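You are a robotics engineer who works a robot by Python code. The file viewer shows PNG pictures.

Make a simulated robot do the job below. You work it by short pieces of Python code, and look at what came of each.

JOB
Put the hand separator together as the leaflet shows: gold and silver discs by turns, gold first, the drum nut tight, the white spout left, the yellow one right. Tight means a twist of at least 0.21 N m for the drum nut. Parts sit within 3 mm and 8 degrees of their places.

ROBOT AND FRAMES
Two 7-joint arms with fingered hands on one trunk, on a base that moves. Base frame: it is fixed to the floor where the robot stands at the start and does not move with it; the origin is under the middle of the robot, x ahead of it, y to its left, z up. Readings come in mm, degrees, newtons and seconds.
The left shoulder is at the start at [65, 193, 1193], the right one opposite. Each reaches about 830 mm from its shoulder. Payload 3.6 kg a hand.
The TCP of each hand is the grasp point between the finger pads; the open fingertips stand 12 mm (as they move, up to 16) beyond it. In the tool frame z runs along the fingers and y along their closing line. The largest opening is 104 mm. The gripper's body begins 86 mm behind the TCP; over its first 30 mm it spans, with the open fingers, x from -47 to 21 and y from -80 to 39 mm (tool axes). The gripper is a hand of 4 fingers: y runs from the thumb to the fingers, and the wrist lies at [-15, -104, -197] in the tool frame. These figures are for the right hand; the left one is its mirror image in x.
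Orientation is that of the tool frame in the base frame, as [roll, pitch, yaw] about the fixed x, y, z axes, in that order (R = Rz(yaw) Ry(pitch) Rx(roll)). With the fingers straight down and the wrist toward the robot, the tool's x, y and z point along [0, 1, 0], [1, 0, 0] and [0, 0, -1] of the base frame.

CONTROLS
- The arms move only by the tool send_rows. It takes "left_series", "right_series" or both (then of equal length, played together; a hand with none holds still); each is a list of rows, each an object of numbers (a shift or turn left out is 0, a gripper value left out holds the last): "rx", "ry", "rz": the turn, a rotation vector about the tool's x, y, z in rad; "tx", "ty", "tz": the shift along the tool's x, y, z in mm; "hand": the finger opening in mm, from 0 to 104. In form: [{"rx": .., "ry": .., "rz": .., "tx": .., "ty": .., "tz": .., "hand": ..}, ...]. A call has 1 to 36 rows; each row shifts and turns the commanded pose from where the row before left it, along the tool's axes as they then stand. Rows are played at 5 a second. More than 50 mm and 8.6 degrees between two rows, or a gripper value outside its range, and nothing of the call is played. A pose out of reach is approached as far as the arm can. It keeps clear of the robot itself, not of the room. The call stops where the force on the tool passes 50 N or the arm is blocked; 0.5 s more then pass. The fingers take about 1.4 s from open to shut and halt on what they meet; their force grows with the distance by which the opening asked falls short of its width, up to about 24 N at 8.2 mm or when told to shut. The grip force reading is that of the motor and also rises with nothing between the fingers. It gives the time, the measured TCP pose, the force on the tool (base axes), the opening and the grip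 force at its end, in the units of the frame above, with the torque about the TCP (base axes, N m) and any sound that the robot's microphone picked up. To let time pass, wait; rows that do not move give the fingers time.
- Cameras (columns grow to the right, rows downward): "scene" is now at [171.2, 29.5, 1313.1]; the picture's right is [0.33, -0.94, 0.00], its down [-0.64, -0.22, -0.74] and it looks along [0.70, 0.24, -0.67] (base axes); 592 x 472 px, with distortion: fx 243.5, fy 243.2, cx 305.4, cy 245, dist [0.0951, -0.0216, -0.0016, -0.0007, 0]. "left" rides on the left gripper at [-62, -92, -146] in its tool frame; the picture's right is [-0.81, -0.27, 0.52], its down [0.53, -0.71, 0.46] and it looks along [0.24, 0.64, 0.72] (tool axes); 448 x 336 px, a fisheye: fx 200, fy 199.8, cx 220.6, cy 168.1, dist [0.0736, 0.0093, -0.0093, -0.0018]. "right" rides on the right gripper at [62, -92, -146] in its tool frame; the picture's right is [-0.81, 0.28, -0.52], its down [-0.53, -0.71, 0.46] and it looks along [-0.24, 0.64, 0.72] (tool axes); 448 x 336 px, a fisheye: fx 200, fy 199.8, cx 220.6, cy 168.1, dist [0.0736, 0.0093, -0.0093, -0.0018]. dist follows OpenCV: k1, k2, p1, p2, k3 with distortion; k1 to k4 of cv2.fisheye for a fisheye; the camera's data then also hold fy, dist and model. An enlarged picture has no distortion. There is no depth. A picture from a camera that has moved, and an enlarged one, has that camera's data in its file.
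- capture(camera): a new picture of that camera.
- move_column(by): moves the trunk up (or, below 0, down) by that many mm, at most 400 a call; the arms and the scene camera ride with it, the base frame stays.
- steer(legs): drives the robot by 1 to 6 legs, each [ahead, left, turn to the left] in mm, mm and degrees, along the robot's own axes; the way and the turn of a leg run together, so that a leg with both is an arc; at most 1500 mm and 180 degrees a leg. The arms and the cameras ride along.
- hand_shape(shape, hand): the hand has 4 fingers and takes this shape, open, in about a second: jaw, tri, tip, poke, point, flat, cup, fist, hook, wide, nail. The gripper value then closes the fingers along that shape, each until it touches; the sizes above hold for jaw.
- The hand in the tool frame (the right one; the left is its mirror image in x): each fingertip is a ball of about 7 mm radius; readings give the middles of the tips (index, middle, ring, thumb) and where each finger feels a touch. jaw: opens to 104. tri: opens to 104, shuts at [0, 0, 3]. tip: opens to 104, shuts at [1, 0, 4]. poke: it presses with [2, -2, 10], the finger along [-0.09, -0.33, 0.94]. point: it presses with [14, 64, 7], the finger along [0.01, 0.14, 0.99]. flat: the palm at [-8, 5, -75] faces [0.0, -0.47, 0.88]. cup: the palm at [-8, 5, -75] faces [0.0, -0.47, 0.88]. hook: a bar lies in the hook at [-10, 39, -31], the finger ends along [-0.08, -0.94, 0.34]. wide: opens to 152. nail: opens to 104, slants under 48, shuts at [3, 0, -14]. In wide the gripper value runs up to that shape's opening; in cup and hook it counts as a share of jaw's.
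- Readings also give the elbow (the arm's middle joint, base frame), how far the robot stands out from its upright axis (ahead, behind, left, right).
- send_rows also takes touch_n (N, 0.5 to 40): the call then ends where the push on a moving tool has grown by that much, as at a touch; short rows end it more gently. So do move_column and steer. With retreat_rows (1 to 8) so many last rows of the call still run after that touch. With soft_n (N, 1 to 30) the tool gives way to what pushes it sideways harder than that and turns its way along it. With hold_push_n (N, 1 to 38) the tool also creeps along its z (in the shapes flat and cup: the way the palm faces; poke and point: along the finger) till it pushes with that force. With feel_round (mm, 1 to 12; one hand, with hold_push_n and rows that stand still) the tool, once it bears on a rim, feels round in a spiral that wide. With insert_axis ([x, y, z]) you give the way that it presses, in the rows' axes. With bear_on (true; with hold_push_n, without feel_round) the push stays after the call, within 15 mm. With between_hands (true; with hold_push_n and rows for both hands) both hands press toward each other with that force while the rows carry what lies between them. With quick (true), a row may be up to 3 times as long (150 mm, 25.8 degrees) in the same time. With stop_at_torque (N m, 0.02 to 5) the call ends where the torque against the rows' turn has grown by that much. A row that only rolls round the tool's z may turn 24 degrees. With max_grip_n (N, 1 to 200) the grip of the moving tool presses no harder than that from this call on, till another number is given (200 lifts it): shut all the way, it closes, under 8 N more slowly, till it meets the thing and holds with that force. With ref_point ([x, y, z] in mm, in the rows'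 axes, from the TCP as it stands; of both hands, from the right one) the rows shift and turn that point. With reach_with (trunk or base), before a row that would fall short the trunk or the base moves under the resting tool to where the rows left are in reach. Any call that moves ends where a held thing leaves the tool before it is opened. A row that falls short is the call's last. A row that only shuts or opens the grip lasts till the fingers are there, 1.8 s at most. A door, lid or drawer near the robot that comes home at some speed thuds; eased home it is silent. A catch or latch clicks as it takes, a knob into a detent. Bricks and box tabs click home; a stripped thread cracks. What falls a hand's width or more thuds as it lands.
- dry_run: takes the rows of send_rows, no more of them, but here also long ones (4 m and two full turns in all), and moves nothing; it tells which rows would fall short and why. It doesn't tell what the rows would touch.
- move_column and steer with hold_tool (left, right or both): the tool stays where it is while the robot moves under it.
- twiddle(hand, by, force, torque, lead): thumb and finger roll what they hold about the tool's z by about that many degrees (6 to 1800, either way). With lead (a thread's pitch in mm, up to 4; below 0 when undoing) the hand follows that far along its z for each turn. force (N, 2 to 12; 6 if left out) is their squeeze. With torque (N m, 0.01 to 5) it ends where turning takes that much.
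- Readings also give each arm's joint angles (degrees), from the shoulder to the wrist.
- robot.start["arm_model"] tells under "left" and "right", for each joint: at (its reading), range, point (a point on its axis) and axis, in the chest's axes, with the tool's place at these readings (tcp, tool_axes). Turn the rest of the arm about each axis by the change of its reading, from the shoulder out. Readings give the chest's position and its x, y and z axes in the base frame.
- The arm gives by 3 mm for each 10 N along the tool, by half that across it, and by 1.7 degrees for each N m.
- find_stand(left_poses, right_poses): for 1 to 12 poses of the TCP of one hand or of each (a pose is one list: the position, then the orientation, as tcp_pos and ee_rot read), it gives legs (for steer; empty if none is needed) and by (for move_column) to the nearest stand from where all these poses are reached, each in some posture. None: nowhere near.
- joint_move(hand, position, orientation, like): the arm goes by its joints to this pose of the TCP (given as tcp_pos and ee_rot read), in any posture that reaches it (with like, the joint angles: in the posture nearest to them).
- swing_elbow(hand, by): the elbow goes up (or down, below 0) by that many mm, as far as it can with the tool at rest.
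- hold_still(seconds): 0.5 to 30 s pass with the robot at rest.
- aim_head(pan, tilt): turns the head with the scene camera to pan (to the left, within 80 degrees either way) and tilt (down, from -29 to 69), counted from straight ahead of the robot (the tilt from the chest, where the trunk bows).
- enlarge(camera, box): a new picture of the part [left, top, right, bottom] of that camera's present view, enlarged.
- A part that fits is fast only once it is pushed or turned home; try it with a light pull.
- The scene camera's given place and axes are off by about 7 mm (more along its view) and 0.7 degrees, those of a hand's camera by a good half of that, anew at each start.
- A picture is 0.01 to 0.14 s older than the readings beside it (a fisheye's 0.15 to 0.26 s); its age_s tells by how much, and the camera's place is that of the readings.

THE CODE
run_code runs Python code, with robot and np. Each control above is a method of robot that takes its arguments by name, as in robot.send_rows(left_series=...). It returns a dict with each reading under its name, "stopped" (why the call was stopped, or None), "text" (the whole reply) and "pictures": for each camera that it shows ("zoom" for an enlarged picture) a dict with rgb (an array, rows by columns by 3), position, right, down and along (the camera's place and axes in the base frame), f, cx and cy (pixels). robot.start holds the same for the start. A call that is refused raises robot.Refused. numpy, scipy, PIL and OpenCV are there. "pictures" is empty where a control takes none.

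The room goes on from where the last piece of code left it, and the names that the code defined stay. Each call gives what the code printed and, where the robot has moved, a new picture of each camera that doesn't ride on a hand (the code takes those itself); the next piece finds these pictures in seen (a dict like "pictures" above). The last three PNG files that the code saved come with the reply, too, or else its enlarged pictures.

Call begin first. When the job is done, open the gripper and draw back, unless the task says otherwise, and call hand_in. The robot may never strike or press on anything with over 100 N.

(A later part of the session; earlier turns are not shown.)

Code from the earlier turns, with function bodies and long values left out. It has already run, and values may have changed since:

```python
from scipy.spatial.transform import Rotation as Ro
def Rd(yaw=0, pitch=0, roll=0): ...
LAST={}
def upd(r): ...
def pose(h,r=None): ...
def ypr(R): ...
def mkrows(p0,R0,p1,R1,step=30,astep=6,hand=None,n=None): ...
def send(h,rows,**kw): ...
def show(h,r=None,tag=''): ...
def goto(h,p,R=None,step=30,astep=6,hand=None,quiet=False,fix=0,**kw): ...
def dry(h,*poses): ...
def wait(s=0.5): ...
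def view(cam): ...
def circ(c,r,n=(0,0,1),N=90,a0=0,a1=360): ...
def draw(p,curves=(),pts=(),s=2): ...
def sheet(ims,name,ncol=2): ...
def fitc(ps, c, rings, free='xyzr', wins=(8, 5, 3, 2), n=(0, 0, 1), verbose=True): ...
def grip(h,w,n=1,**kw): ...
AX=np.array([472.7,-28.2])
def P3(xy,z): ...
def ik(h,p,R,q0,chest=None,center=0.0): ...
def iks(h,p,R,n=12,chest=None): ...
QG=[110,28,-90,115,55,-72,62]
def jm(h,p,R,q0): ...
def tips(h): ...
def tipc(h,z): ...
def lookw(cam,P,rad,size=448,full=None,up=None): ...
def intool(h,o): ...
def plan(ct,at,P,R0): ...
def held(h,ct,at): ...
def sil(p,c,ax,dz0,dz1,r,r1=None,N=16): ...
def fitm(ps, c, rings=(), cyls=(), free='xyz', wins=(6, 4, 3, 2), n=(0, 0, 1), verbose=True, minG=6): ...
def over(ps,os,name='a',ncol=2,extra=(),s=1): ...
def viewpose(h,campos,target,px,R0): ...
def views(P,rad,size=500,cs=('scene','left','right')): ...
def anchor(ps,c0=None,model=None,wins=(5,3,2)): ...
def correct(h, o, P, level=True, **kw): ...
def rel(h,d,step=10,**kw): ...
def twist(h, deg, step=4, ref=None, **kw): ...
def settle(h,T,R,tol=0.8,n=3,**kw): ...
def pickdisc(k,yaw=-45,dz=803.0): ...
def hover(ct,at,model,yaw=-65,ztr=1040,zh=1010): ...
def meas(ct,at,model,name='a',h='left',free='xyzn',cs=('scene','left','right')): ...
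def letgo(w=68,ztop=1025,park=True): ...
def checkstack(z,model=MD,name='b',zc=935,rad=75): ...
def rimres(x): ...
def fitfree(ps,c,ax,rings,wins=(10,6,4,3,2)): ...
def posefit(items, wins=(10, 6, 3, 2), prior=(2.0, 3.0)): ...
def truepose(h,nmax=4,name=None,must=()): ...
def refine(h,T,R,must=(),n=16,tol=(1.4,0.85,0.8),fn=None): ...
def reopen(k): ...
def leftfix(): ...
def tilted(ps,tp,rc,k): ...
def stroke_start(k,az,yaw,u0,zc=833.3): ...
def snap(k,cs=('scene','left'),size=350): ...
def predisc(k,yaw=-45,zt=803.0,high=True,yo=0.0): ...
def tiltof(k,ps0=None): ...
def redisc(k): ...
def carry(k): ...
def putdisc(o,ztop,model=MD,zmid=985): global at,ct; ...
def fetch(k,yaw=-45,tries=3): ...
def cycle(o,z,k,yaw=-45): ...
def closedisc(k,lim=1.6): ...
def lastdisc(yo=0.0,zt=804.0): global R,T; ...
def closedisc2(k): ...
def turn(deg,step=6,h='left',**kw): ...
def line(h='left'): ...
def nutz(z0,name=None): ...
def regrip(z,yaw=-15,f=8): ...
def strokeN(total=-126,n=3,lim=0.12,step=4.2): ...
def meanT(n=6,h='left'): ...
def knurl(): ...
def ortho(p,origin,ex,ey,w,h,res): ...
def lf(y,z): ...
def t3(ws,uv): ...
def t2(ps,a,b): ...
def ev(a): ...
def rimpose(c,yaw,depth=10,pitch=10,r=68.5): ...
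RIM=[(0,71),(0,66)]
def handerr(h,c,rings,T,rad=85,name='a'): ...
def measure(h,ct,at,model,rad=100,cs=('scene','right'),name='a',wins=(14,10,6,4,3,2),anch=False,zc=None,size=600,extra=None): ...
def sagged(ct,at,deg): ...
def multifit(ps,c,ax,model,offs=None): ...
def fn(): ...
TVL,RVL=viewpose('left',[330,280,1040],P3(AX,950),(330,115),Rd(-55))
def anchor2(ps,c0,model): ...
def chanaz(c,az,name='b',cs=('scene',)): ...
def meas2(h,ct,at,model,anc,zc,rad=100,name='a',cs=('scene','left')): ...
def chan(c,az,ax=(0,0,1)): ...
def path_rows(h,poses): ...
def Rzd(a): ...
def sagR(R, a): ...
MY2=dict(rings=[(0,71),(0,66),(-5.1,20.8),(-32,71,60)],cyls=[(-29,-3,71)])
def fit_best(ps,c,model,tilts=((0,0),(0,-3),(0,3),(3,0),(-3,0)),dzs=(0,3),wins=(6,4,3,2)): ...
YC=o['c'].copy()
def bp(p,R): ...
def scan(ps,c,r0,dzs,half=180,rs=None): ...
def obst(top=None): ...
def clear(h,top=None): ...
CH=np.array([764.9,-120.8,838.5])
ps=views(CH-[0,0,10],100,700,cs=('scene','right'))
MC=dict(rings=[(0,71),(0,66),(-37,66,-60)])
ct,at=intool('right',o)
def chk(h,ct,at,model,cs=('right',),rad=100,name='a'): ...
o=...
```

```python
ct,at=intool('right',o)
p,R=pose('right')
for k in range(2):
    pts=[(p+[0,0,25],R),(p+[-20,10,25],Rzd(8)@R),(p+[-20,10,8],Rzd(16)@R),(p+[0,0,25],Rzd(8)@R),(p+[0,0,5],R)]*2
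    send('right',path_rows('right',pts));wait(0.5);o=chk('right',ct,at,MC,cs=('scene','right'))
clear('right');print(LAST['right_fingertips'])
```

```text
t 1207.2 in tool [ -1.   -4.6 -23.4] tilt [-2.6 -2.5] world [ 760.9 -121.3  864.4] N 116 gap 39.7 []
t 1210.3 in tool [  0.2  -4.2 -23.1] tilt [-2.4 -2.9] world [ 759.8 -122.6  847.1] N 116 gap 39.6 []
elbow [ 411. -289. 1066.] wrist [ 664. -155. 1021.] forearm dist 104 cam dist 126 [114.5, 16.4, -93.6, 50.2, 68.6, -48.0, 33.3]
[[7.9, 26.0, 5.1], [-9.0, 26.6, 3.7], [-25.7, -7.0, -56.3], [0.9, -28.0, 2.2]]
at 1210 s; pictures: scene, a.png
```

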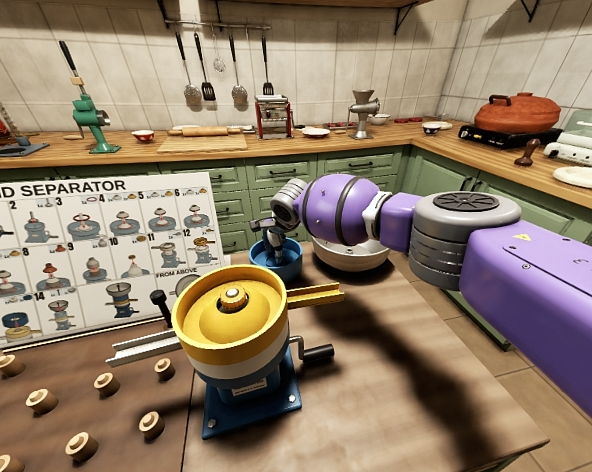

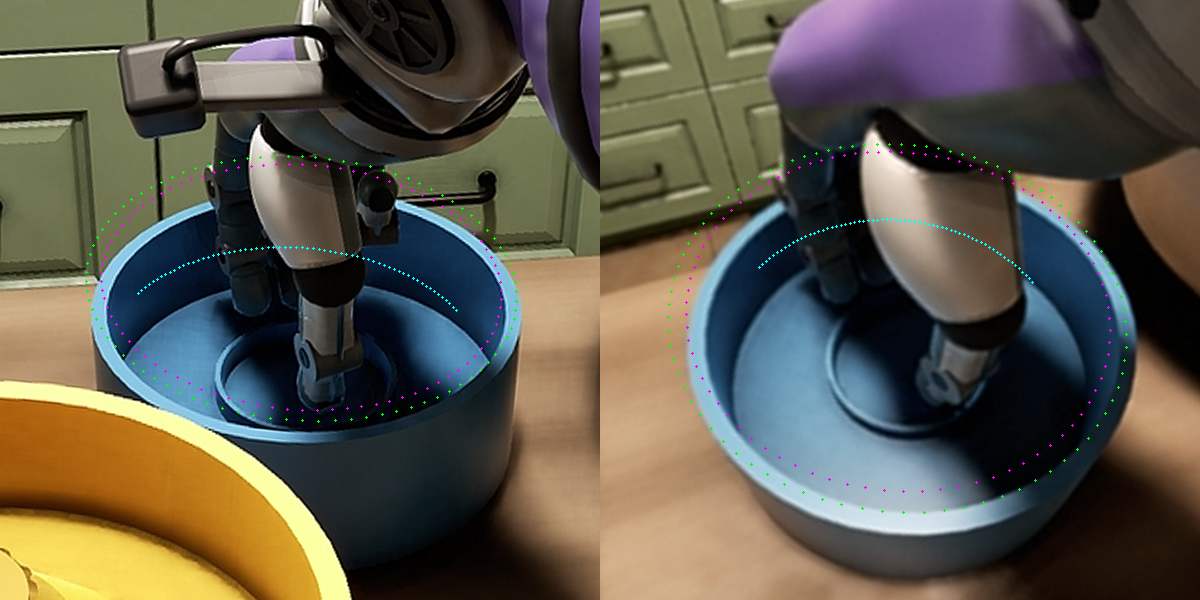

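```python
rel('right',[0,0,50],step=10);wait(0.5)
ps=views(CH-[0,0,10],100,700,cs=('scene','right'))
o=fitm(ps,[758,-124,838.8],free='xy',wins=(16,12,8,6,4,3,2),**MC)
o=fitm(ps,o['c'],free='xyzn',wins=(4,3,2),**MC);CH=o['c'].copy()
over(ps,[o])
# finger profile from the side, for a rim pinch
```

```text
[right] t=1211.6 p=[ 763.3 -120.8  874.4] ypr=[10.   0.2  0.1] F=[ 0.4 -0.6  0. ] T=[-0.01, 0.01, 0.03] gap=39.6 gf=0.0 stop=None
    > right joints allow a turn about the tool's z of: [50.0, -30.0]
    > stops so far: 1
c [ 756.2 -123.5  838.8] tilt [0. 0.] med 0.28 N 327
c [ 756.8 -123.6  838.3] tilt [-0.1  0. ] med 0.23 N 338
at 1212 s; pictures: scene, a.png
```

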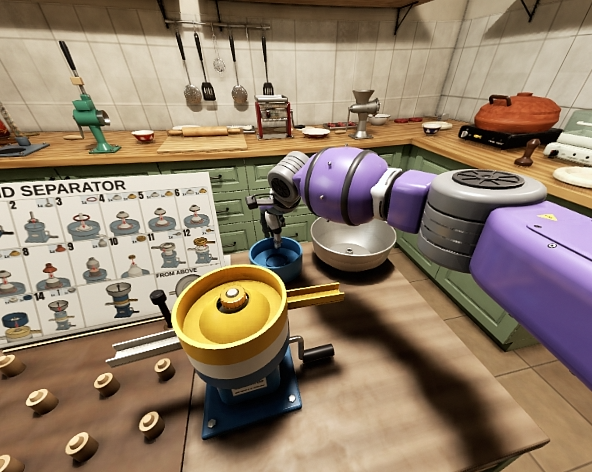

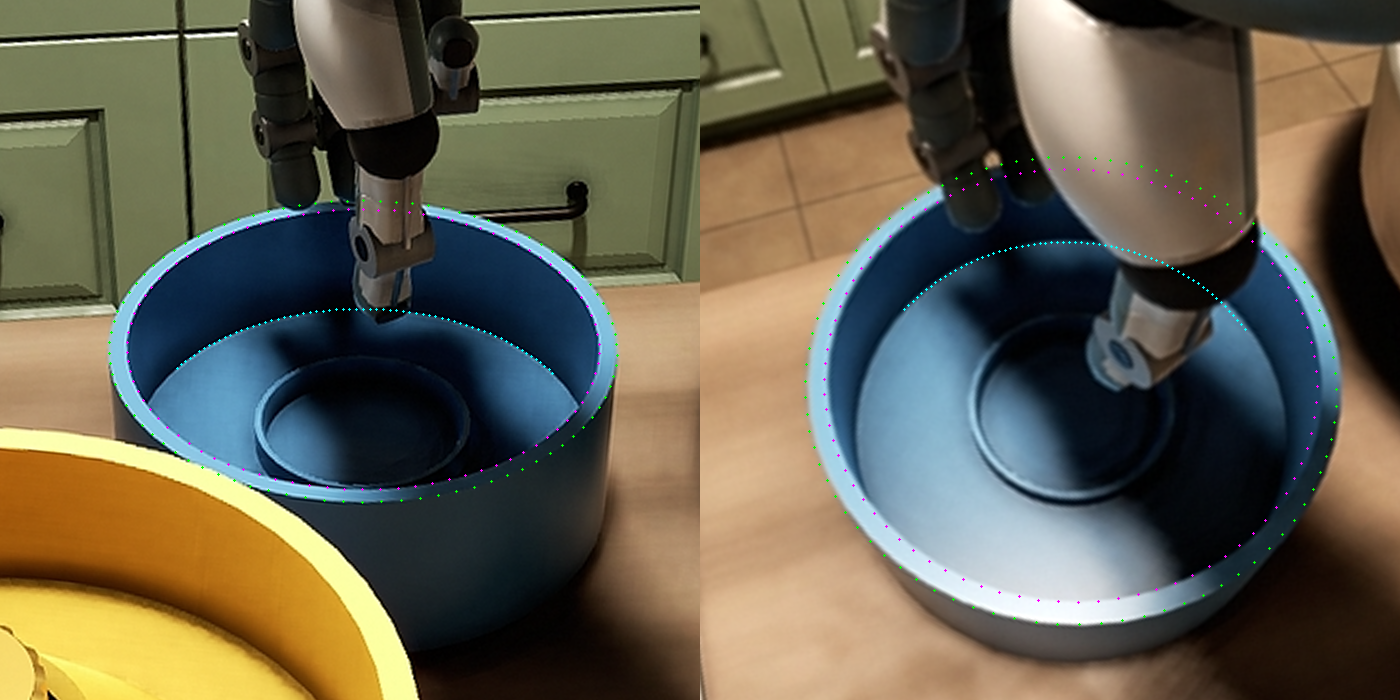

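```python
goto('right',[700,-200,960],Rd(30))
goto('right',[560,-290,1080],Rd(62,0,0))
upd(robot.hand_shape(shape='jaw',hand='right'));grip('right',4,n=2)
p,R=pose('right');f=view('scene');print((f['position']-p)@R)
z=lookw('scene',p+R@[0,0,-35],75,800,up=-R[:,2])
grid=[np.array([p+R@[0,y,zz] for zz in np.arange(-80,15,5.)]) for y in (-40,-20,0,20,40)]
sheet([draw(z,s=1),draw(z,grid+tipc('right',z),s=1)],'a');print(LAST['right_fingertips'])
```

```text
[right] t=1213.6 p=[ 700.1 -199.4  960.1] ypr=[30.2 -0.   0.1] F=[-0.6  0.9 -0.4] T=[-0.04, -0.02, 0.0] gap=39.6 gf=0.0 stop=None
    > right joints allow a turn about the tool's z of: [120.0, -50.0]
    > stops so far: 1
[right] t=1215.6 p=[ 558.7 -289.6 1079.4] ypr=[61.7 -0.1  0.2] F=[-0.9 -0.9 -0.2] T=[-0.0, -0.02, 0.01] gap=39.6 gf=0.0 stop=None
    > right joints allow a turn about the tool's z of: [200.0, -60.0]
    > stops so far: 1
[ 403.   45. -152.]
[[5.7, 8.7, 4.0], [-10.9, 9.2, 4.1], [-27.1, 10.0, 0.9], [0.3, -10.5, 3.0]]
at 1221 s; pictures: scene, a.png
```

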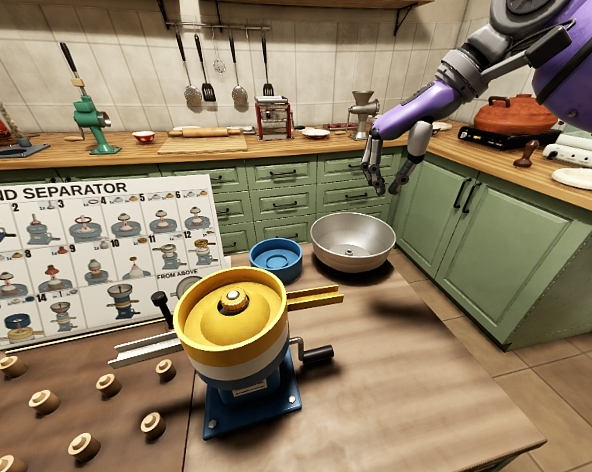

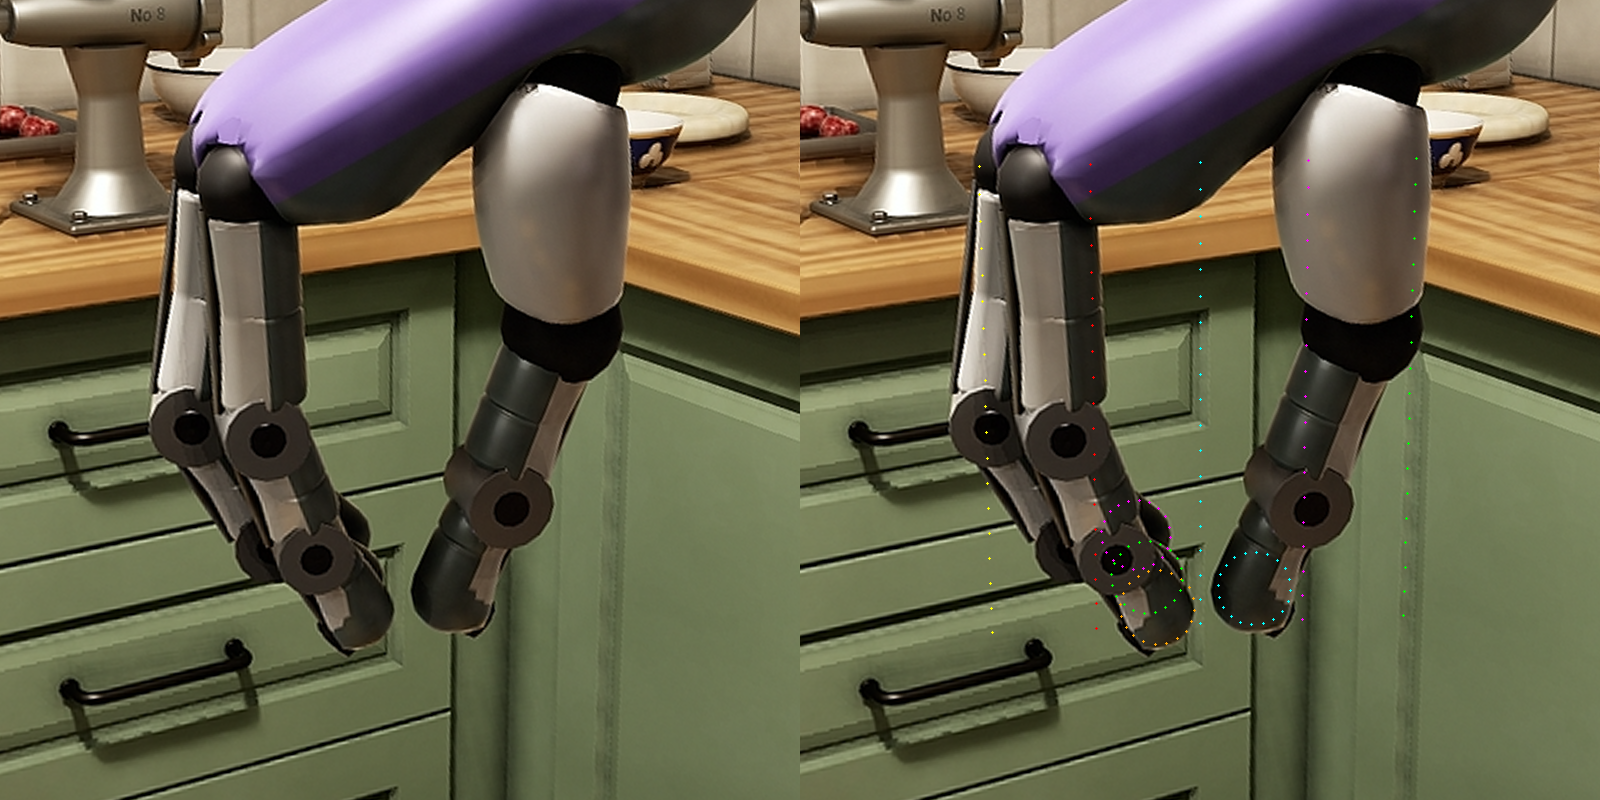

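```python
upd(robot.hand_shape(shape='tri',hand='right'));grip('right',26,max_grip_n=200)
def rimpose(c,yaw,pitch=24,depth=24.4,r=69.5): return np.array(c,float)-r*ev(yaw)-[0,0,depth],Rd(yaw,pitch,0)
q0=LAST['right_joint angles']
for name,c,yaws in (('pick',CH,(25,32,40)),('up',CH+[0,0,120],(32,)),('mid',[620,-130,1060],(50,70)),('hover',P3(AX,1075),(60,75,90)),('seat',P3(AX,1037.4),(60,75,90))):
    for y in yaws:
        T_,R_=rimpose(c,y);q,e,mg,el=ik('right',T_,R_,QG,center=1)
        print(name,y,np.round(T_),np.round(q),round(e,1),round(mg),np.round(el),'wrist',np.round(T_+R_@[-15,-104,-197]),'cam',np.round(T_+R_@[62,-92,-146]))
TC,RC=rimpose(CH,32)
print(dry('right',(TC+[0,0,150],RC),(TC,RC)))
```

```text
pick 25 [ 694. -153.  814.] [ 89.  43. -73.  91.  30. -30.  43.] 0.0 53 [ 321. -425.  991.] wrist [ 541. -241.  952.] cam [ 538. -157.  910.]
pick 32 [ 698. -160.  814.] [ 89.  44. -71.  86.  51. -24.  19.] 0.0 58 [ 320. -427.  993.] wrist [ 557. -266.  952.] cam [ 543. -184.  910.]
pick 40 [ 704. -168.  814.] [ 122.   40. -123.   78.   49.    5.   47.] 0.0 24 [ 362. -413. 1102.] wrist [ 579. -292.  952.] cam [ 554. -213.  910.]
up 32 [ 698. -160.  934.] [100.  47. -67.  94.  60. -38.  18.] 0.0 50 [ 328. -441. 1042.] wrist [ 557. -266. 1072.] cam [ 543. -184. 1030.]
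mid 50 [ 575. -183. 1036.] [113.  66. -68. 112.  97. -43.  -6.] 0.0 32 [ 258. -507. 1103.] wrist [ 474. -327. 1173.] cam [ 436. -253. 1132.]
mid 70 [ 596. -195. 1036.] [100.  53. -47.  90. 114. -67. -40.] 0.0 48 [ 305. -468. 1059.] wrist [ 550. -365. 1173.] cam [ 489. -309. 1132.]
hover 60 [ 438.  -88. 1051.] [122.  67. -73. 139.  86. -42.  19.] 0.0 5 [ 254. -509. 1126.] wrist [ 363. -248. 1188.] cam [ 313. -182. 1147.]
hover 75 [ 455.  -95. 1051.] [117.  64. -70. 126. 114. -45. -18.] 0.0 18 [ 268. -501. 1113.] wrist [ 424. -268. 1188.] cam [ 358. -218. 1147.]
hover 90 [ 473.  -98. 1051.] [103.  53. -51. 111. 122. -65. -36.] 0.0 33 [ 310. -466. 1065.] wrist [ 488. -273. 1188.] cam [ 411. -241. 1147.]
seat 60 [ 438.  -88. 1013.] [119.  69. -79. 141.  78. -37.  21.] 0.0 3 [ 249. -512. 1115.] wrist [ 363. -248. 1151.] cam [ 313. -182. 1109.]
seat 75 [ 455.  -95. 1013.] [116.  66. -76. 127. 112. -40. -21.] 0.0 17 [ 262. -505. 1106.] wrist [ 424. -268. 1151.] cam [ 358. -218. 1109.]
seat 90 [ 473.  -98. 1013.] [100.  55. -56. 112. 122. -60. -41.] 0.0 32 [ 300. -472. 1057.] wrist [ 488. -273. 1151.] cam [ 411. -241. 1109.]
every row is in reach
right fingertips at the last pose, as now bent (base frame): [[969.0, 274.0, 819.0], [981.0, 261.0, 819.0], [954.0, 218.0, 862.0], [947.0, 244.0, 804.0]]
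at 1224 s; pictures: scene
```

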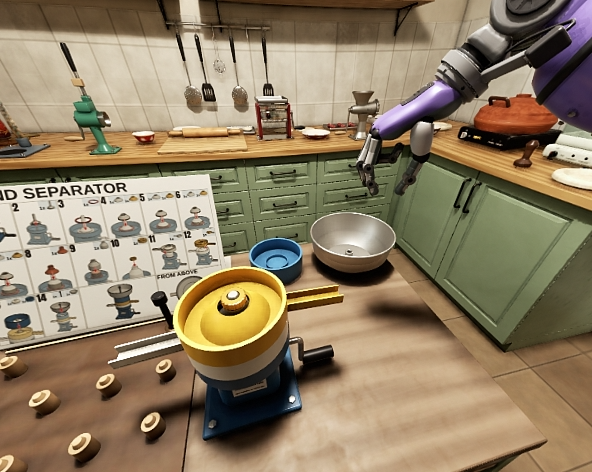

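```python
goto('right',TC+[0,-20,200],RC);clear('right')
goto('right',TC+[0,0,110],RC);clear('right')
goto('right',TC+[0,0,45],RC,step=10,touch_n=3);clear('right');wait(0.5)
ps=views(TC+[-40,-30,40],170,700,cs=('scene',))+views(TC+[20,10,-5],80,700,cs=('right',))
sheet([draw(q,tipc('right',q)+[circ(CH,71),circ(CH,66)],s=1) for q in ps],'a');print([np.round([np.linalg.norm((t-CH)[:2]),t[2]],1) for t in tips('right')])
```

```text
[right] t=1225.6 p=[ 698.1 -180.2 1014.6] ypr=[32.2 24.  -0.2] F=[-0.3 -0.7  0.5] T=[0.04, 0.04, -0.03] gap=24.1 gf=0.2 stop=None
    > right joints allow a turn about the tool's z of: [170.0, -90.0]
    > stops so far: 1
elbow [ 323. -455. 1113.] wrist [ 557. -286. 1152.] forearm dist 227 cam dist 161 [121.5, 51.0, -81.9, 93.1, 75.6, -38.0, 16.3]
[right] t=1226.8 p=[ 699.5 -161.1  922.7] ypr=[32.3 24.1 -0.3] F=[ 0.   0.7 -0.3] T=[0.0, 0.03, -0.02] gap=24.1 gf=0.1 stop=None
    > right joints allow a turn about the tool's z of: [180.0, 0.0]
    > stops so far: 1
elbow [ 332. -448. 1070.] wrist [ 559. -267. 1060.] forearm dist 149 cam dist 84 [110.5, 48.8, -82.7, 93.4, 60.7, -30.3, 24.7]
[right] t=1229.7 p=[ 696.9 -161.4  860.3] ypr=[31.9 24.1  0.1] F=[-0.2 -0.2  0. ] T=[-0.02, 0.02, 0.05] gap=24.1 gf=0.0 stop=None
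    > right joints allow a turn about the tool's z of: [180.0, 0.0]
    > stops so far: 1
elbow [ 327. -443. 1042.] wrist [ 556. -267.  998.] forearm dist 117 cam dist 61 [102.8, 47.4, -83.3, 90.4, 52.3, -24.1, 28.5]
[array([ 51.5, 865.5]), array([ 51.1, 865.3]), array([102.4, 907.3]), array([ 88.8, 849.8])]
at 1230 s; pictures: scene, a.png
```

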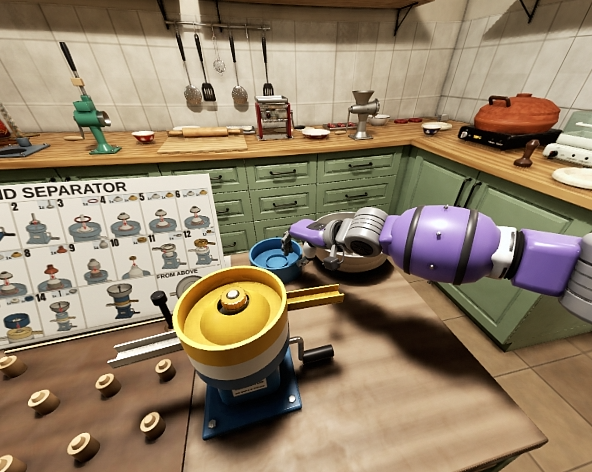

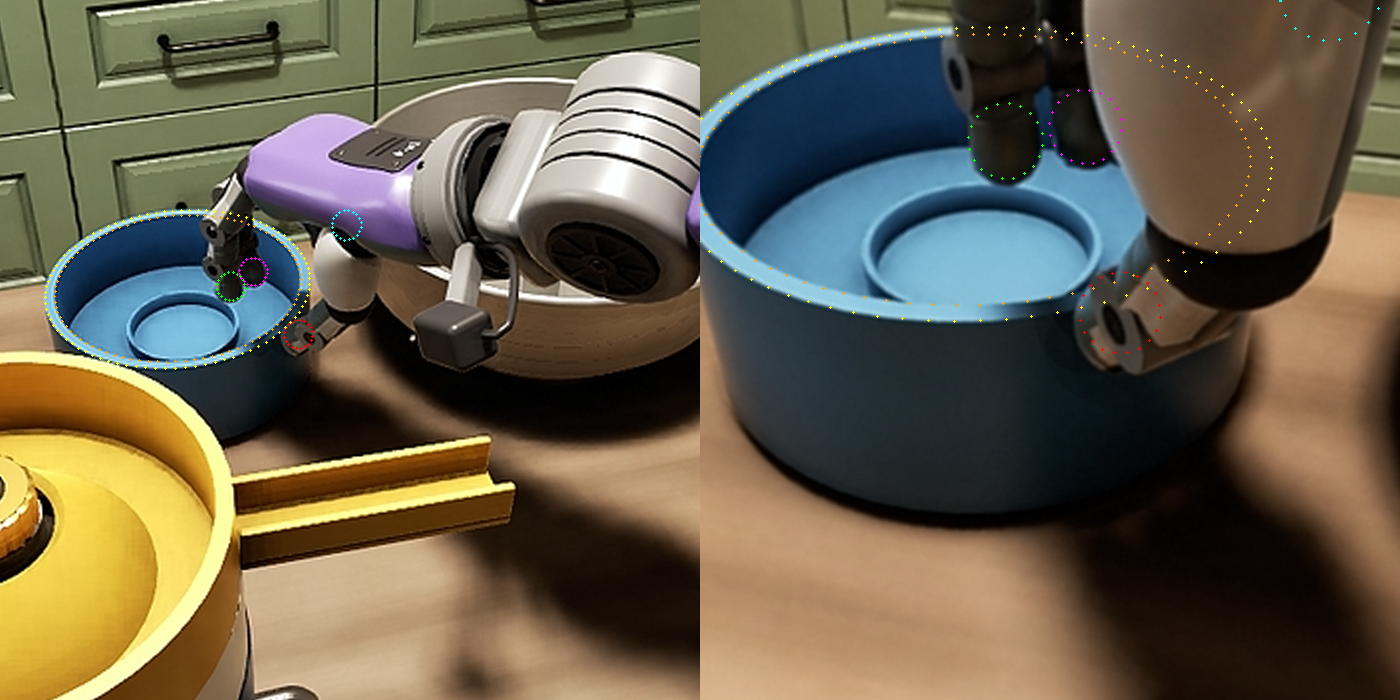

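```python
goto('right',TC,RC,step=5,touch_n=2.5);clear('right')
if not LAST['stopped']:
    grip('right',12,n=1,max_grip_n=200)
    grip('right',0,n=3);show('right');print(LAST['right_fingertips'])
MC2=dict(rings=[(0,71),(0,66),(-37,66,-60),(-29.2,31),(-54,71,50)])
ps=views(CH-[0,0,15],100,700,cs=('scene','right'))
o=fitm(ps,CH,free='xyzn',wins=(12,8,6,4,3,2),**MC2)
over(ps,[o]);ct,at=intool('right',o);print(ct,at)
```

```text
[right] t=1232.6 p=[ 697.7 -159.2  812.8] ypr=[31.8 24.1  0.2] F=[-0.   0.5  1.1] T=[-0.02, 0.0, -0.02] gap=24.1 gf=0.0 stop=None
    > right joints allow a turn about the tool's z of: [170.0, 0.0]
    > stops so far: 1
elbow [ 329. -431. 1016.] wrist [ 557. -265.  950.] forearm dist 111 cam dist 82 [96.9, 45.0, -82.3, 86.0, 47.6, -19.8, 29.0]
[right] t=1235.7 p=[ 697.2 -159.   812.5] ypr=[31.9 23.8  0.1] F=[0.4 0.2 0.3] T=[-0.03, 0.1, -0.01] gap=0.1 gf=23.8 stop=None
    > left_mean force: [0.0, 0.11, 0.06]
    > right_mean force: [0.19, 0.01, -0.08]
    > right_touch: [[3.6, 2.5, 1.8], [-5.7, 2.8, 2.0], -, [-0.3, -3.5, 4.1]]
    > right joints allow a turn about the tool's z of: [170.0, 0.0]
    > stops so far: 1
[[3.5, 5.7, 3.0], [-7.6, 4.8, 2.7], [-25.0, -6.8, -64.0], [1.2, -6.7, 2.1]]
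c [ 754.5 -123.4  839.1] tilt [ 2.4 -0.7] med 0.45 N 138
[-0.  72.4  2.9] [-0.   0.4 -0.9]
at 1236 s; pictures: scene, a.png
```

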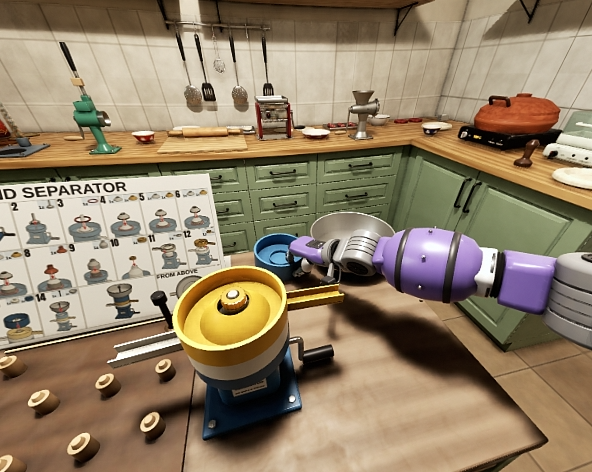

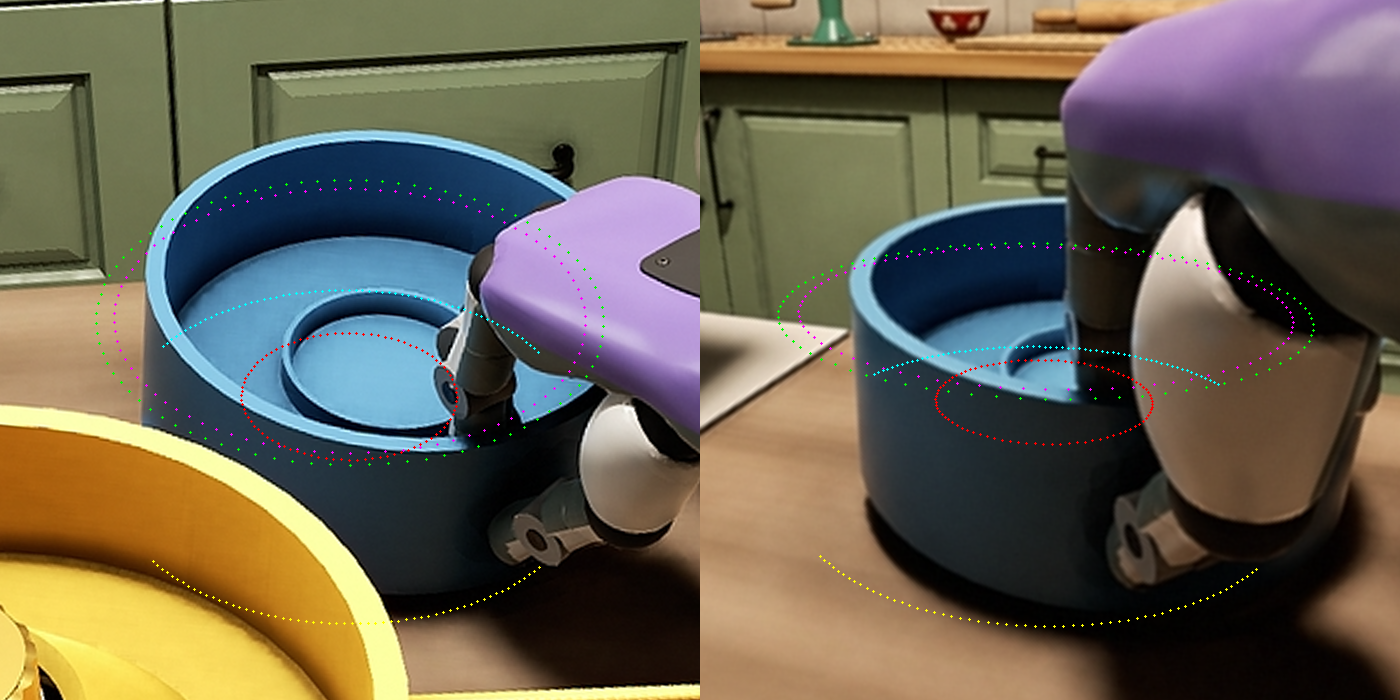

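```python
def fit_search(ps,cands,model,wins=(10,6,4,3,2)):
    best=None
    for c,n in cands:
        oo=fitm(ps,np.array(c,float),n=n,free='xyzn',wins=wins,verbose=False,**model)
        if best is None or oo['N']/(0.3+oo['med'])>best['N']/(0.3+best['med']): best=oo
    print('c',best['c'],'tilt',np.degrees(best['ax'][:2]),'med %.2f N %d'%(best['med'],best['N']));return best
def hinge(h,ct,at,yaws=(0,),sags=(0,)):
    p,R=pose(h);c,ax=held(h,ct,at);out=[]
    for y in yaws:
        for s in sags:
            Q=Ro.from_rotvec(ax*np.radians(y)).as_matrix()@Ro.from_rotvec(R[:,0]*np.radians(s)).as_matrix()
            out.append((p+Q@(c-p),Q@ax))
    return out
ct,at=intool('right',dict(c=CH,ax=np.array([0,0,1.])))
o=fit_search(ps,hinge('right',ct,at,(-8,-12,-16),(-5,-8,-11)),MC2);over(ps,[o]);ct,at=intool('right',o);print(ct,at)
for k in range(3):
    wait(2);ps=views(o['c']-[0,0,15],100,700,cs=('scene','right'))
    o=fit_search(ps,hinge('right',ct,at,(-4,0,4),(0,)),MC2);ct,at=intool('right',o);print(ct,at,LAST['right_fingertips'])
over(ps,[o],'b')
```

```text
c [ 761.  -137.9  844.3] tilt [-3.9 -4.3] med 0.24 N 346
[-15.8  72.6  -2.8] [-0.   0.3 -0.9]
c [ 763.9 -142.4  842.4] tilt [-2.8 -4.7] med 0.51 N 136
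[-21.4  71.9  -0.9] [-0.   0.3 -0.9] [[9.5, 6.1, 4.0], [-9.0, 7.3, 5.0], [-26.2, -3.9, -65.4], [-2.7, -5.8, 1.9]]
c [ 759.3 -137.4  842.9] tilt [-1.4 -5.9] med 0.52 N 175
[-14.5  71.   -1.9] [-0.1  0.3 -0.9] [[8.9, 6.8, 4.5], [-8.2, 6.8, 4.4], [-26.2, -3.9, -65.4], [-1.2, -6.2, 2.2]]
c [ 758.5 -130.6  842.9] tilt [-2.8 -5.9] med 0.40 N 303
[-8.3 73.6 -0.8] [-0.1  0.3 -0.9] [[8.9, 6.8, 4.5], [-8.2, 6.8, 4.4], [-26.2, -3.9, -65.4], [0.0, -5.2, 2.3]]
at 1242 s; pictures: scene, a.png, b.png
```

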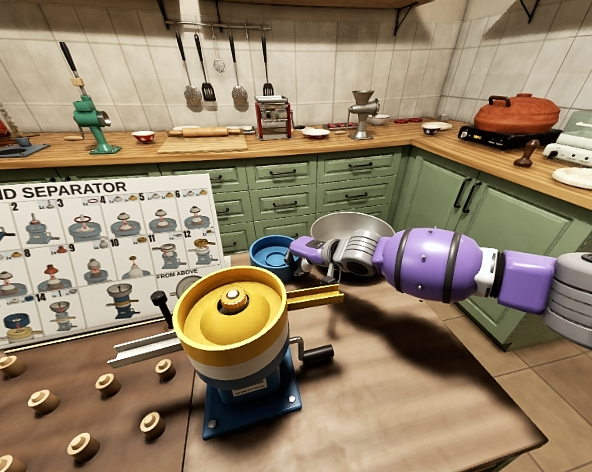

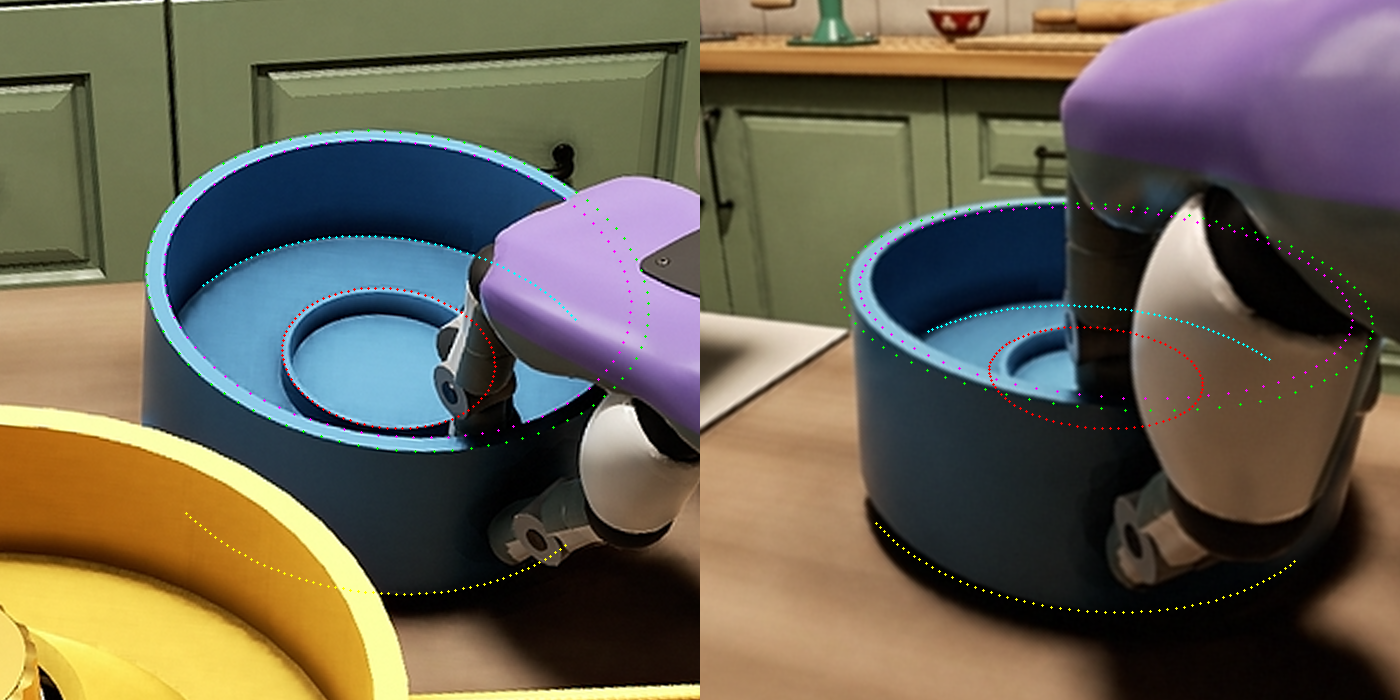

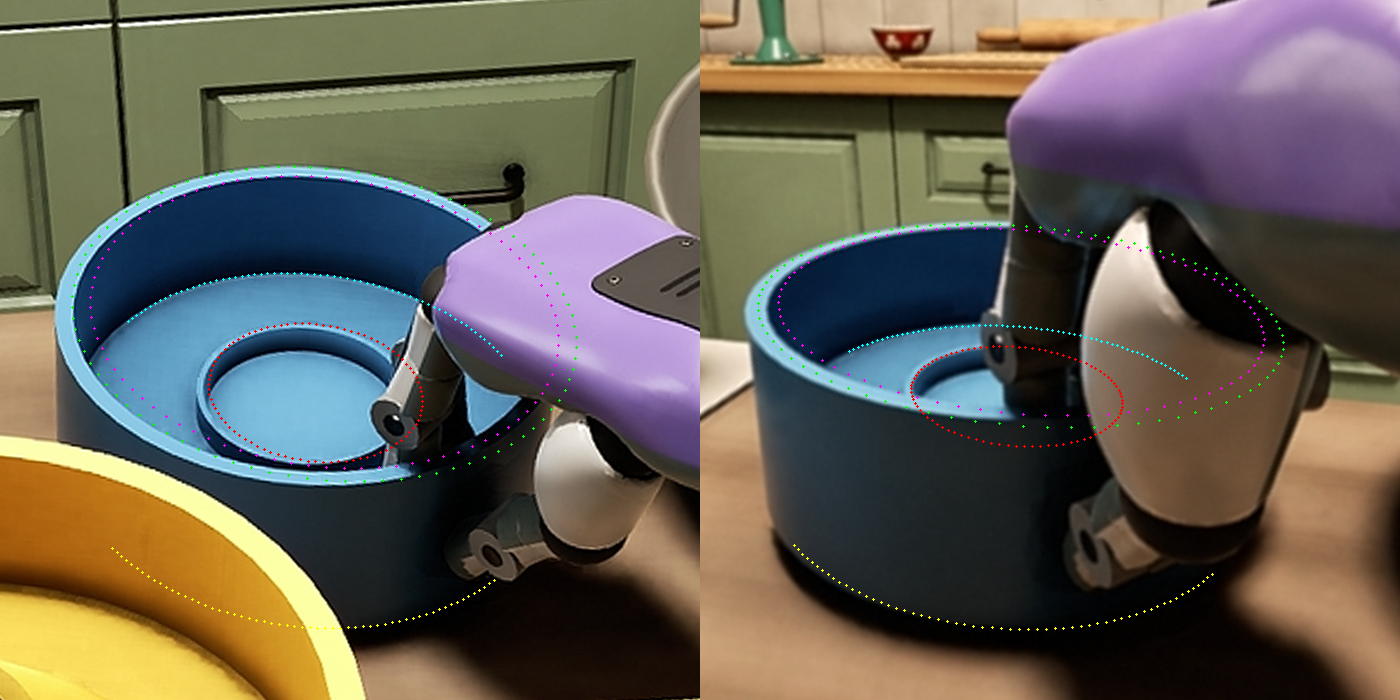

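```python
def track(h,ct,at,model,cs=('scene',),yaws=(-10,-5,0,5,10),sags=(-3,0,3),rad=105,name='a'):
    c,ax=held(h,ct,at);ps=views(c-[0,0,15],rad,600,cs=cs)
    import io,contextlib
    with contextlib.redirect_stdout(io.StringIO()):
        o=fit_search(ps,hinge(h,ct,at,yaws,sags),model,wins=(10,6,3));o=fitm(ps,o['c'],n=o['ax'],free='xyzn',wins=(4,3,2),**model)
    a,b=intool(h,o);print('t',LAST['clock'],'tool',a,np.degrees(np.arcsin(b[:2])),'world',o['c'],np.degrees(o['ax'][:2]),'N',o['N'],'med %.2f'%o['med'],'gf',LAST[h+'_gripper_force'],[l for l in LAST['text'].split('\n') if l.startswith(h+'_touch')])
    o['ps']=ps;over(ps,[o],name);return o,a,b
grip('right',0,n=4,max_grip_n=14)
ct,at=intool('right',dict(c=CH,ax=np.array([0,0,1.])))
o,ct,at=track('right',ct,at,MC2)
rel('right',[0,0,5],step=2.5)
for k in range(4):
    wait(2);o,ct,at=track('right',ct,at,MC2)
```

```text
t 1243.2 tool [-9.9 73.8 -2.2] [-2.  18.6] world [ 759.  -132.1  844.2] [-3.3 -4.5] N 283 med 0.22 gf 14.6 ['right_touch: [[10.3, 3.2, 3.1], [-8.4, 0.7, 2.0], -, [1.8, -2.4, 4.7]]']
[right] t=1244.0 p=[ 697.7 -159.4  819. ] ypr=[31.9 23.8  0. ] F=[ 0.3 -0.5 -1.6] T=[-0.02, 0.05, -0.03] gap=0.0 gf=14.2 stop=None
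    > right_touch: [[10.8, 2.8, 3.2], [-9.2, 1.1, 2.1], -, [2.0, -1.9, 4.1]]
    > right joints allow a turn about the tool's z of: [170.0, 0.0]
    > stops so far: 1
t 1246.0 tool [-8.1 72.9 -1.2] [-1.2 19. ] world [ 758.  -131.3  849.4] [-3.3 -3.6] N 295 med 0.22 gf 14.6 ['right_touch: [[9.6, 3.2, 2.4], [-9.3, 1.2, 1.7], -, [1.5, -1.6, 4.4]]']
t 1248.0 tool [-5.1 73.4  0.4] [-1.8 19.9] world [ 757.3 -128.1  848. ] [-2.3 -3.6] N 291 med 0.23 gf 14.0 ['right_touch: [[10.9, 2.0, 1.7], [-8.5, 2.5, 1.7], -, [1.1, -2.0, 4.2]]']
t 1250.0 tool [-4.9 73.2  0.2] [-1.7 19.9] world [ 757.1 -128.1  848.2] [-2.3 -3.6] N 290 med 0.21 gf 14.1 ['right_touch: [[10.1, 1.9, 2.9], [-7.8, 1.6, 2.5], -, [0.1, -1.4, 4.1]]']
t 1252.0 tool [-5.  73.3  0.2] [-1.8 19.9] world [ 757.1 -128.1  848.2] [-2.3 -3.6] N 287 med 0.20 gf 14.1 ['right_touch: [[10.0, 1.7, 1.7], [-7.6, 1.6, 2.1], -, [1.0, -1.9, 4.4]]']
at 1252 s; pictures: scene, a.png
```

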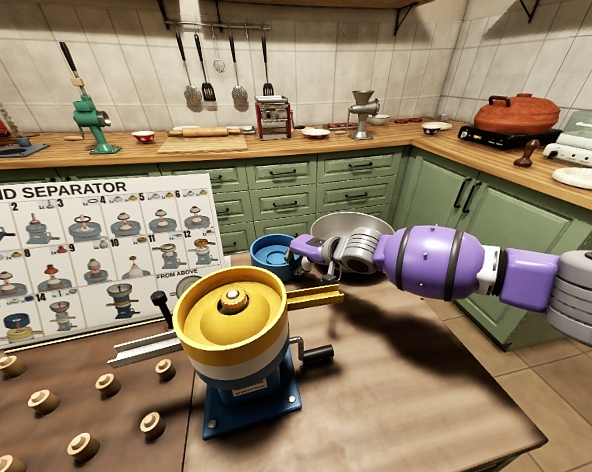

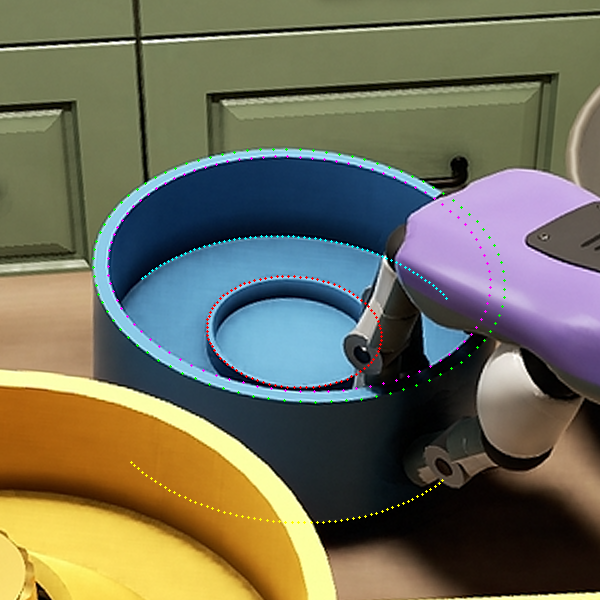

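```python
correct('right',o,[757,-126,843.5]);o,ct,at=track('right',ct,at,MC2)
p,R=pose('right')
for k in range(3):
    pts=[(p+[-12,8,2],R),(p+[8,10,0],Rzd(-4)@R),(p+[0,0,3],R),(p,R)]*3
    send('right',path_rows('right',pts));wait(0.5);o,ct,at=track('right',ct,at,MC2)
print(LAST['right_fingertips'])
```

```text
[right] t=1252.7 p=[ 696.1 -158.6  817.3] ypr=[32.5 19.9 -1.6] F=[-0.3  0.2 -1.4] T=[-0.04, 0.07, 0.01] gap=0.5 gf=14.3 stop=None
    > right_touch: [[9.9, 1.9, 2.2], [-8.1, 2.5, 2.2], -, [1.1, -2.4, 3.5]]
    > right joints allow a turn about the tool's z of: [160.0, 0.0]
    > stops so far: 1
t 1252.7 tool [-4.2 73.7 -0.7] [-1.6 20.1] world [ 756.5 -125.   843.1] [0.2 0. ] N 274 med 0.22 gf 14.3 ['right_touch: [[9.9, 1.9, 2.2], [-8.1, 2.5, 2.2], -, [1.1, -2.4, 3.5]]']
t 1256.0 tool [ 1.2 73.9  1.6] [-0.8 21.3] world [ 754.8 -119.9  841.7] [0.8 1.5] N 290 med 0.19 gf 13.2 ['right_touch: [[9.2, 1.7, 1.6], [-8.8, 2.6, 2.6], -, [0.0, -2.7, 4.3]]']
t 1259.3 tool [-2.3 73.2 -0.4] [ 0.4 20.5] world [ 755.3 -123.6  843.3] [-0.6  1.5] N 283 med 0.22 gf 13.7 ['right_touch: [[9.3, 2.2, 1.8], [-9.7, 2.6, 1.0], -, [-0.1, -3.3, 4.2]]']
t 1262.5 tool [-2.2 73.2  0.5] [ 0.6 20.7] world [ 755.3 -122.9  841. ] [-0.4  2.4] N 285 med 0.21 gf 14.0 ['right_touch: [[9.2, 2.5, 1.7], [-7.9, 1.7, 2.2], -, [1.4, -4.1, 3.4]]']
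[[8.4, 5.5, 3.6], [-8.1, 6.2, 4.4], [-26.2, -3.9, -65.4], [1.6, -8.1, 3.7]]
at 1262 s; pictures: scene, a.png
```

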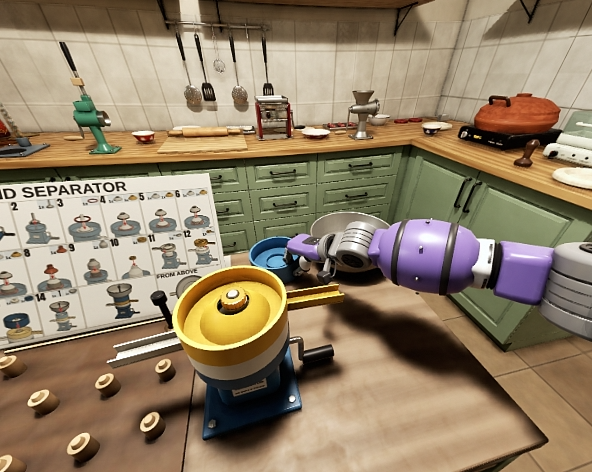

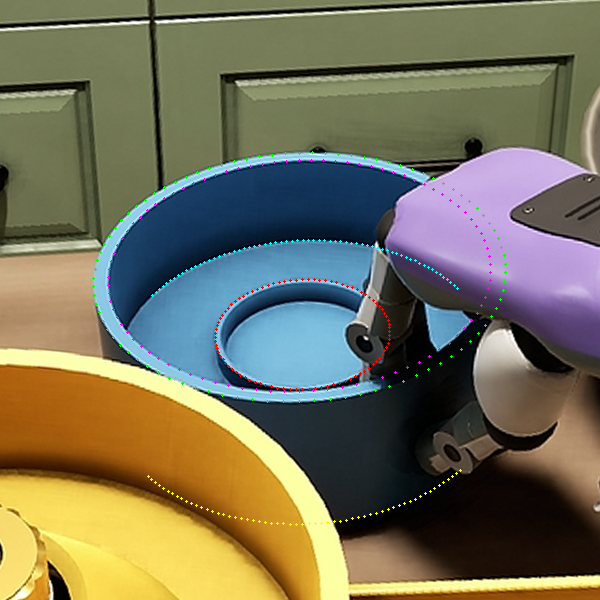

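```python
correct('right',o,[755,-123,850],quiet=True)
rel('right',[0,0,25],step=10,quiet=True);o,ct,at=track('right',ct,at,MC2)
assert o['N']>200
rel('right',[0,0,85],step=17);clear('right')
goto('left',TVL+[0,0,55],RVL)
o,ct,at=track('right',ct,at,MC2)
p,R1=pose('right');_,R1=plan(ct,at,[0,0,0],R1);y0=ypr(R1)[0]
def wp(c,yaw): Ri=Rzd(yaw-y0)@R1;return np.array(c,float)-Ri@ct,Ri
pts=[wp([690,-130,1040],45),wp([600,-110,1078],65),wp(P3(AX,1078),85)]
def path_rows(h,poses,step=40,astep=8):
    p0,R0=pose(h);rows=[]
    for p,R in poses:
        rows+=mkrows(p0,R0,np.array(p,float),R,step=step,astep=astep);p0,R0=np.array(p,float),R
    return rows
rows=path_rows('right',pts,20,4);print(len(rows),robot.dry_run(right_series=rows)['text'])
```

```text
t 1264.0 tool [-3.1 73.6  1.1] [ 0.5 20.7] world [ 755.6 -123.7  874.9] [-0.1 -0. ] N 291 med 0.18 gf 14.4 ['right_touch: [[8.8, 2.3, 1.6], [-8.1, 2.2, 2.4], -, [0.9, -3.0, 3.6]]']
[right] t=1265.4 p=[ 696.5 -158.4  934.9] ypr=[31.6 20.8  0.6] F=[-0.4 -0.4 -1.2] T=[-0.05, 0.09, -0.02] gap=0.5 gf=14.0 stop=None
    > right_touch: [[9.2, 1.6, 1.0], [-7.3, 2.1, 2.5], -, [0.2, -2.9, 4.3]]
    > right joints allow a turn about the tool's z of: [170.0, 0.0]
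    > stops so far: 1
elbow [ 335. -444. 1080.] wrist [ 563. -261. 1082.] forearm dist 163 cam dist 100 [113.0, 47.8, -82.6, 92.9, 65.3, -35.4, 22.9]
[left] t=1266.7 p=[ 483.1  215.6 1020.3] ypr=[-37.6  34.1  -7.7] F=[-0.3  0.1  0.2] T=[0.0, 0.03, -0.01] gap=10.0 gf=0.0 stop=None
    > right_touch: [[8.7, 2.1, 1.8], [-8.0, 2.4, 2.4], -, [0.9, -2.4, 4.6]]
    > left joints allow a turn about the tool's z of: [170.0, -160.0]
    > stops so far: 1
t 1266.7 tool [-1.3 72.9 -0.5] [ 0.7 20.8] world [ 755.2 -123.9  961. ] [-0.   0.1] N 277 med 0.21 gf 14.2 ['right_touch: [[8.7, 2.1, 1.8], [-8.0, 2.4, 2.4], -, [0.9, -2.4, 4.6]]']
17 every row is in reach
right fingertips at the last pose, as now bent (base frame): [[708.0, 290.0, 1050.0], [725.0, 292.0, 1050.0], [746.0, 259.0, 1112.0], [717.0, 279.0, 1046.0]]
at 1267 s; pictures: scene, a.png
```

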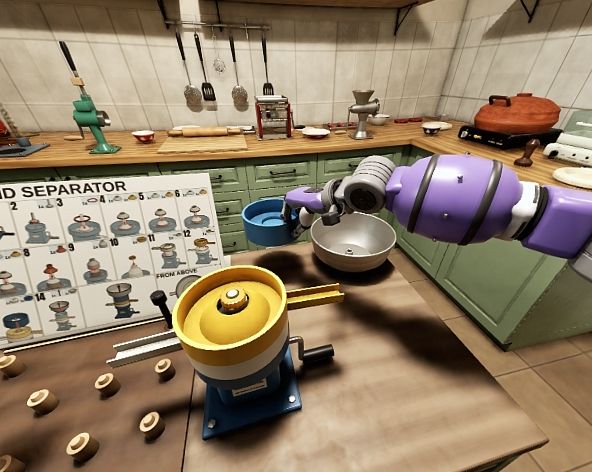

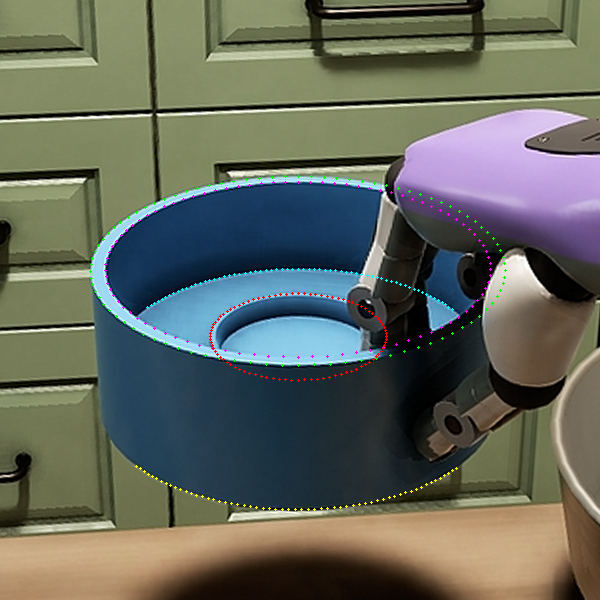

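```python
upd(robot.aim_head(pan=0,tilt=38));wait(0.5)
ps=views(P3(AX,955),110,800,cs=('scene','left'))
def sides(q,c,z0,z1,r=71):
    # lateral position of a cylinder from its two silhouette lines
    oo=fitm(q,P3(c,z1),cyls=[(z0-z1,0,r)],free='xy',wins=(5,3,2),verbose=False)
    v=(P3(AX,z1)-q['position'])[:2];v/=np.linalg.norm(v);nrm=np.array([-v[1],v[0]]);return round(float((oo['c'][:2]-np.array(AX[:2]))@nrm),2),oo['N'],np.round(nrm,2)
for q in ps:
    print(q['cam'],'hous',sides(q,AX,894,916),'white',sides(q,AX,923,948),'yellow',sides(q,AX,955,980))
    oy=fitm(q,YC,free='xy',wins=(5,3,2),**MY2)
    on=fitc(q,P3(AX,991.8),[(0,15)],free='xyr',wins=(6,4,3,2))
over(ps,[fitm(ps,YC,free='xyz',wins=(5,3,2),**MY2)],extra=[circ(P3(AX,991.8),15),circ(P3(AX,919.5),71)])
```

```text
scene hous (0.36, 30, array([-0.,  1.])) white (0.93, 27, array([-0.,  1.])) yellow (1.22, 27, array([-0.,  1.]))
c [471.6 -26.5 983.4] tilt [0. 0.] med 0.26 N 333
c [471.5 -28.4 991.8] r [15.5] dz [0.] tilt [0. 0.] med 0.41 N 65
left hous (-0.75, 34, array([0.9, 0.4])) white (-0.44, 34, array([0.9, 0.4])) yellow (-0.59, 32, array([0.9, 0.4]))
c [470.3 -25.4 983.4] tilt [0. 0.] med 0.33 N 304
c [471.4 -27.  991.8] r [14.4] dz [0.] tilt [0. 0.] med 0.19 N 71
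c [471.8 -26.5 983. ] tilt [0. 0.] med 0.33 N 560
at 1268 s; pictures: scene, a.png
```

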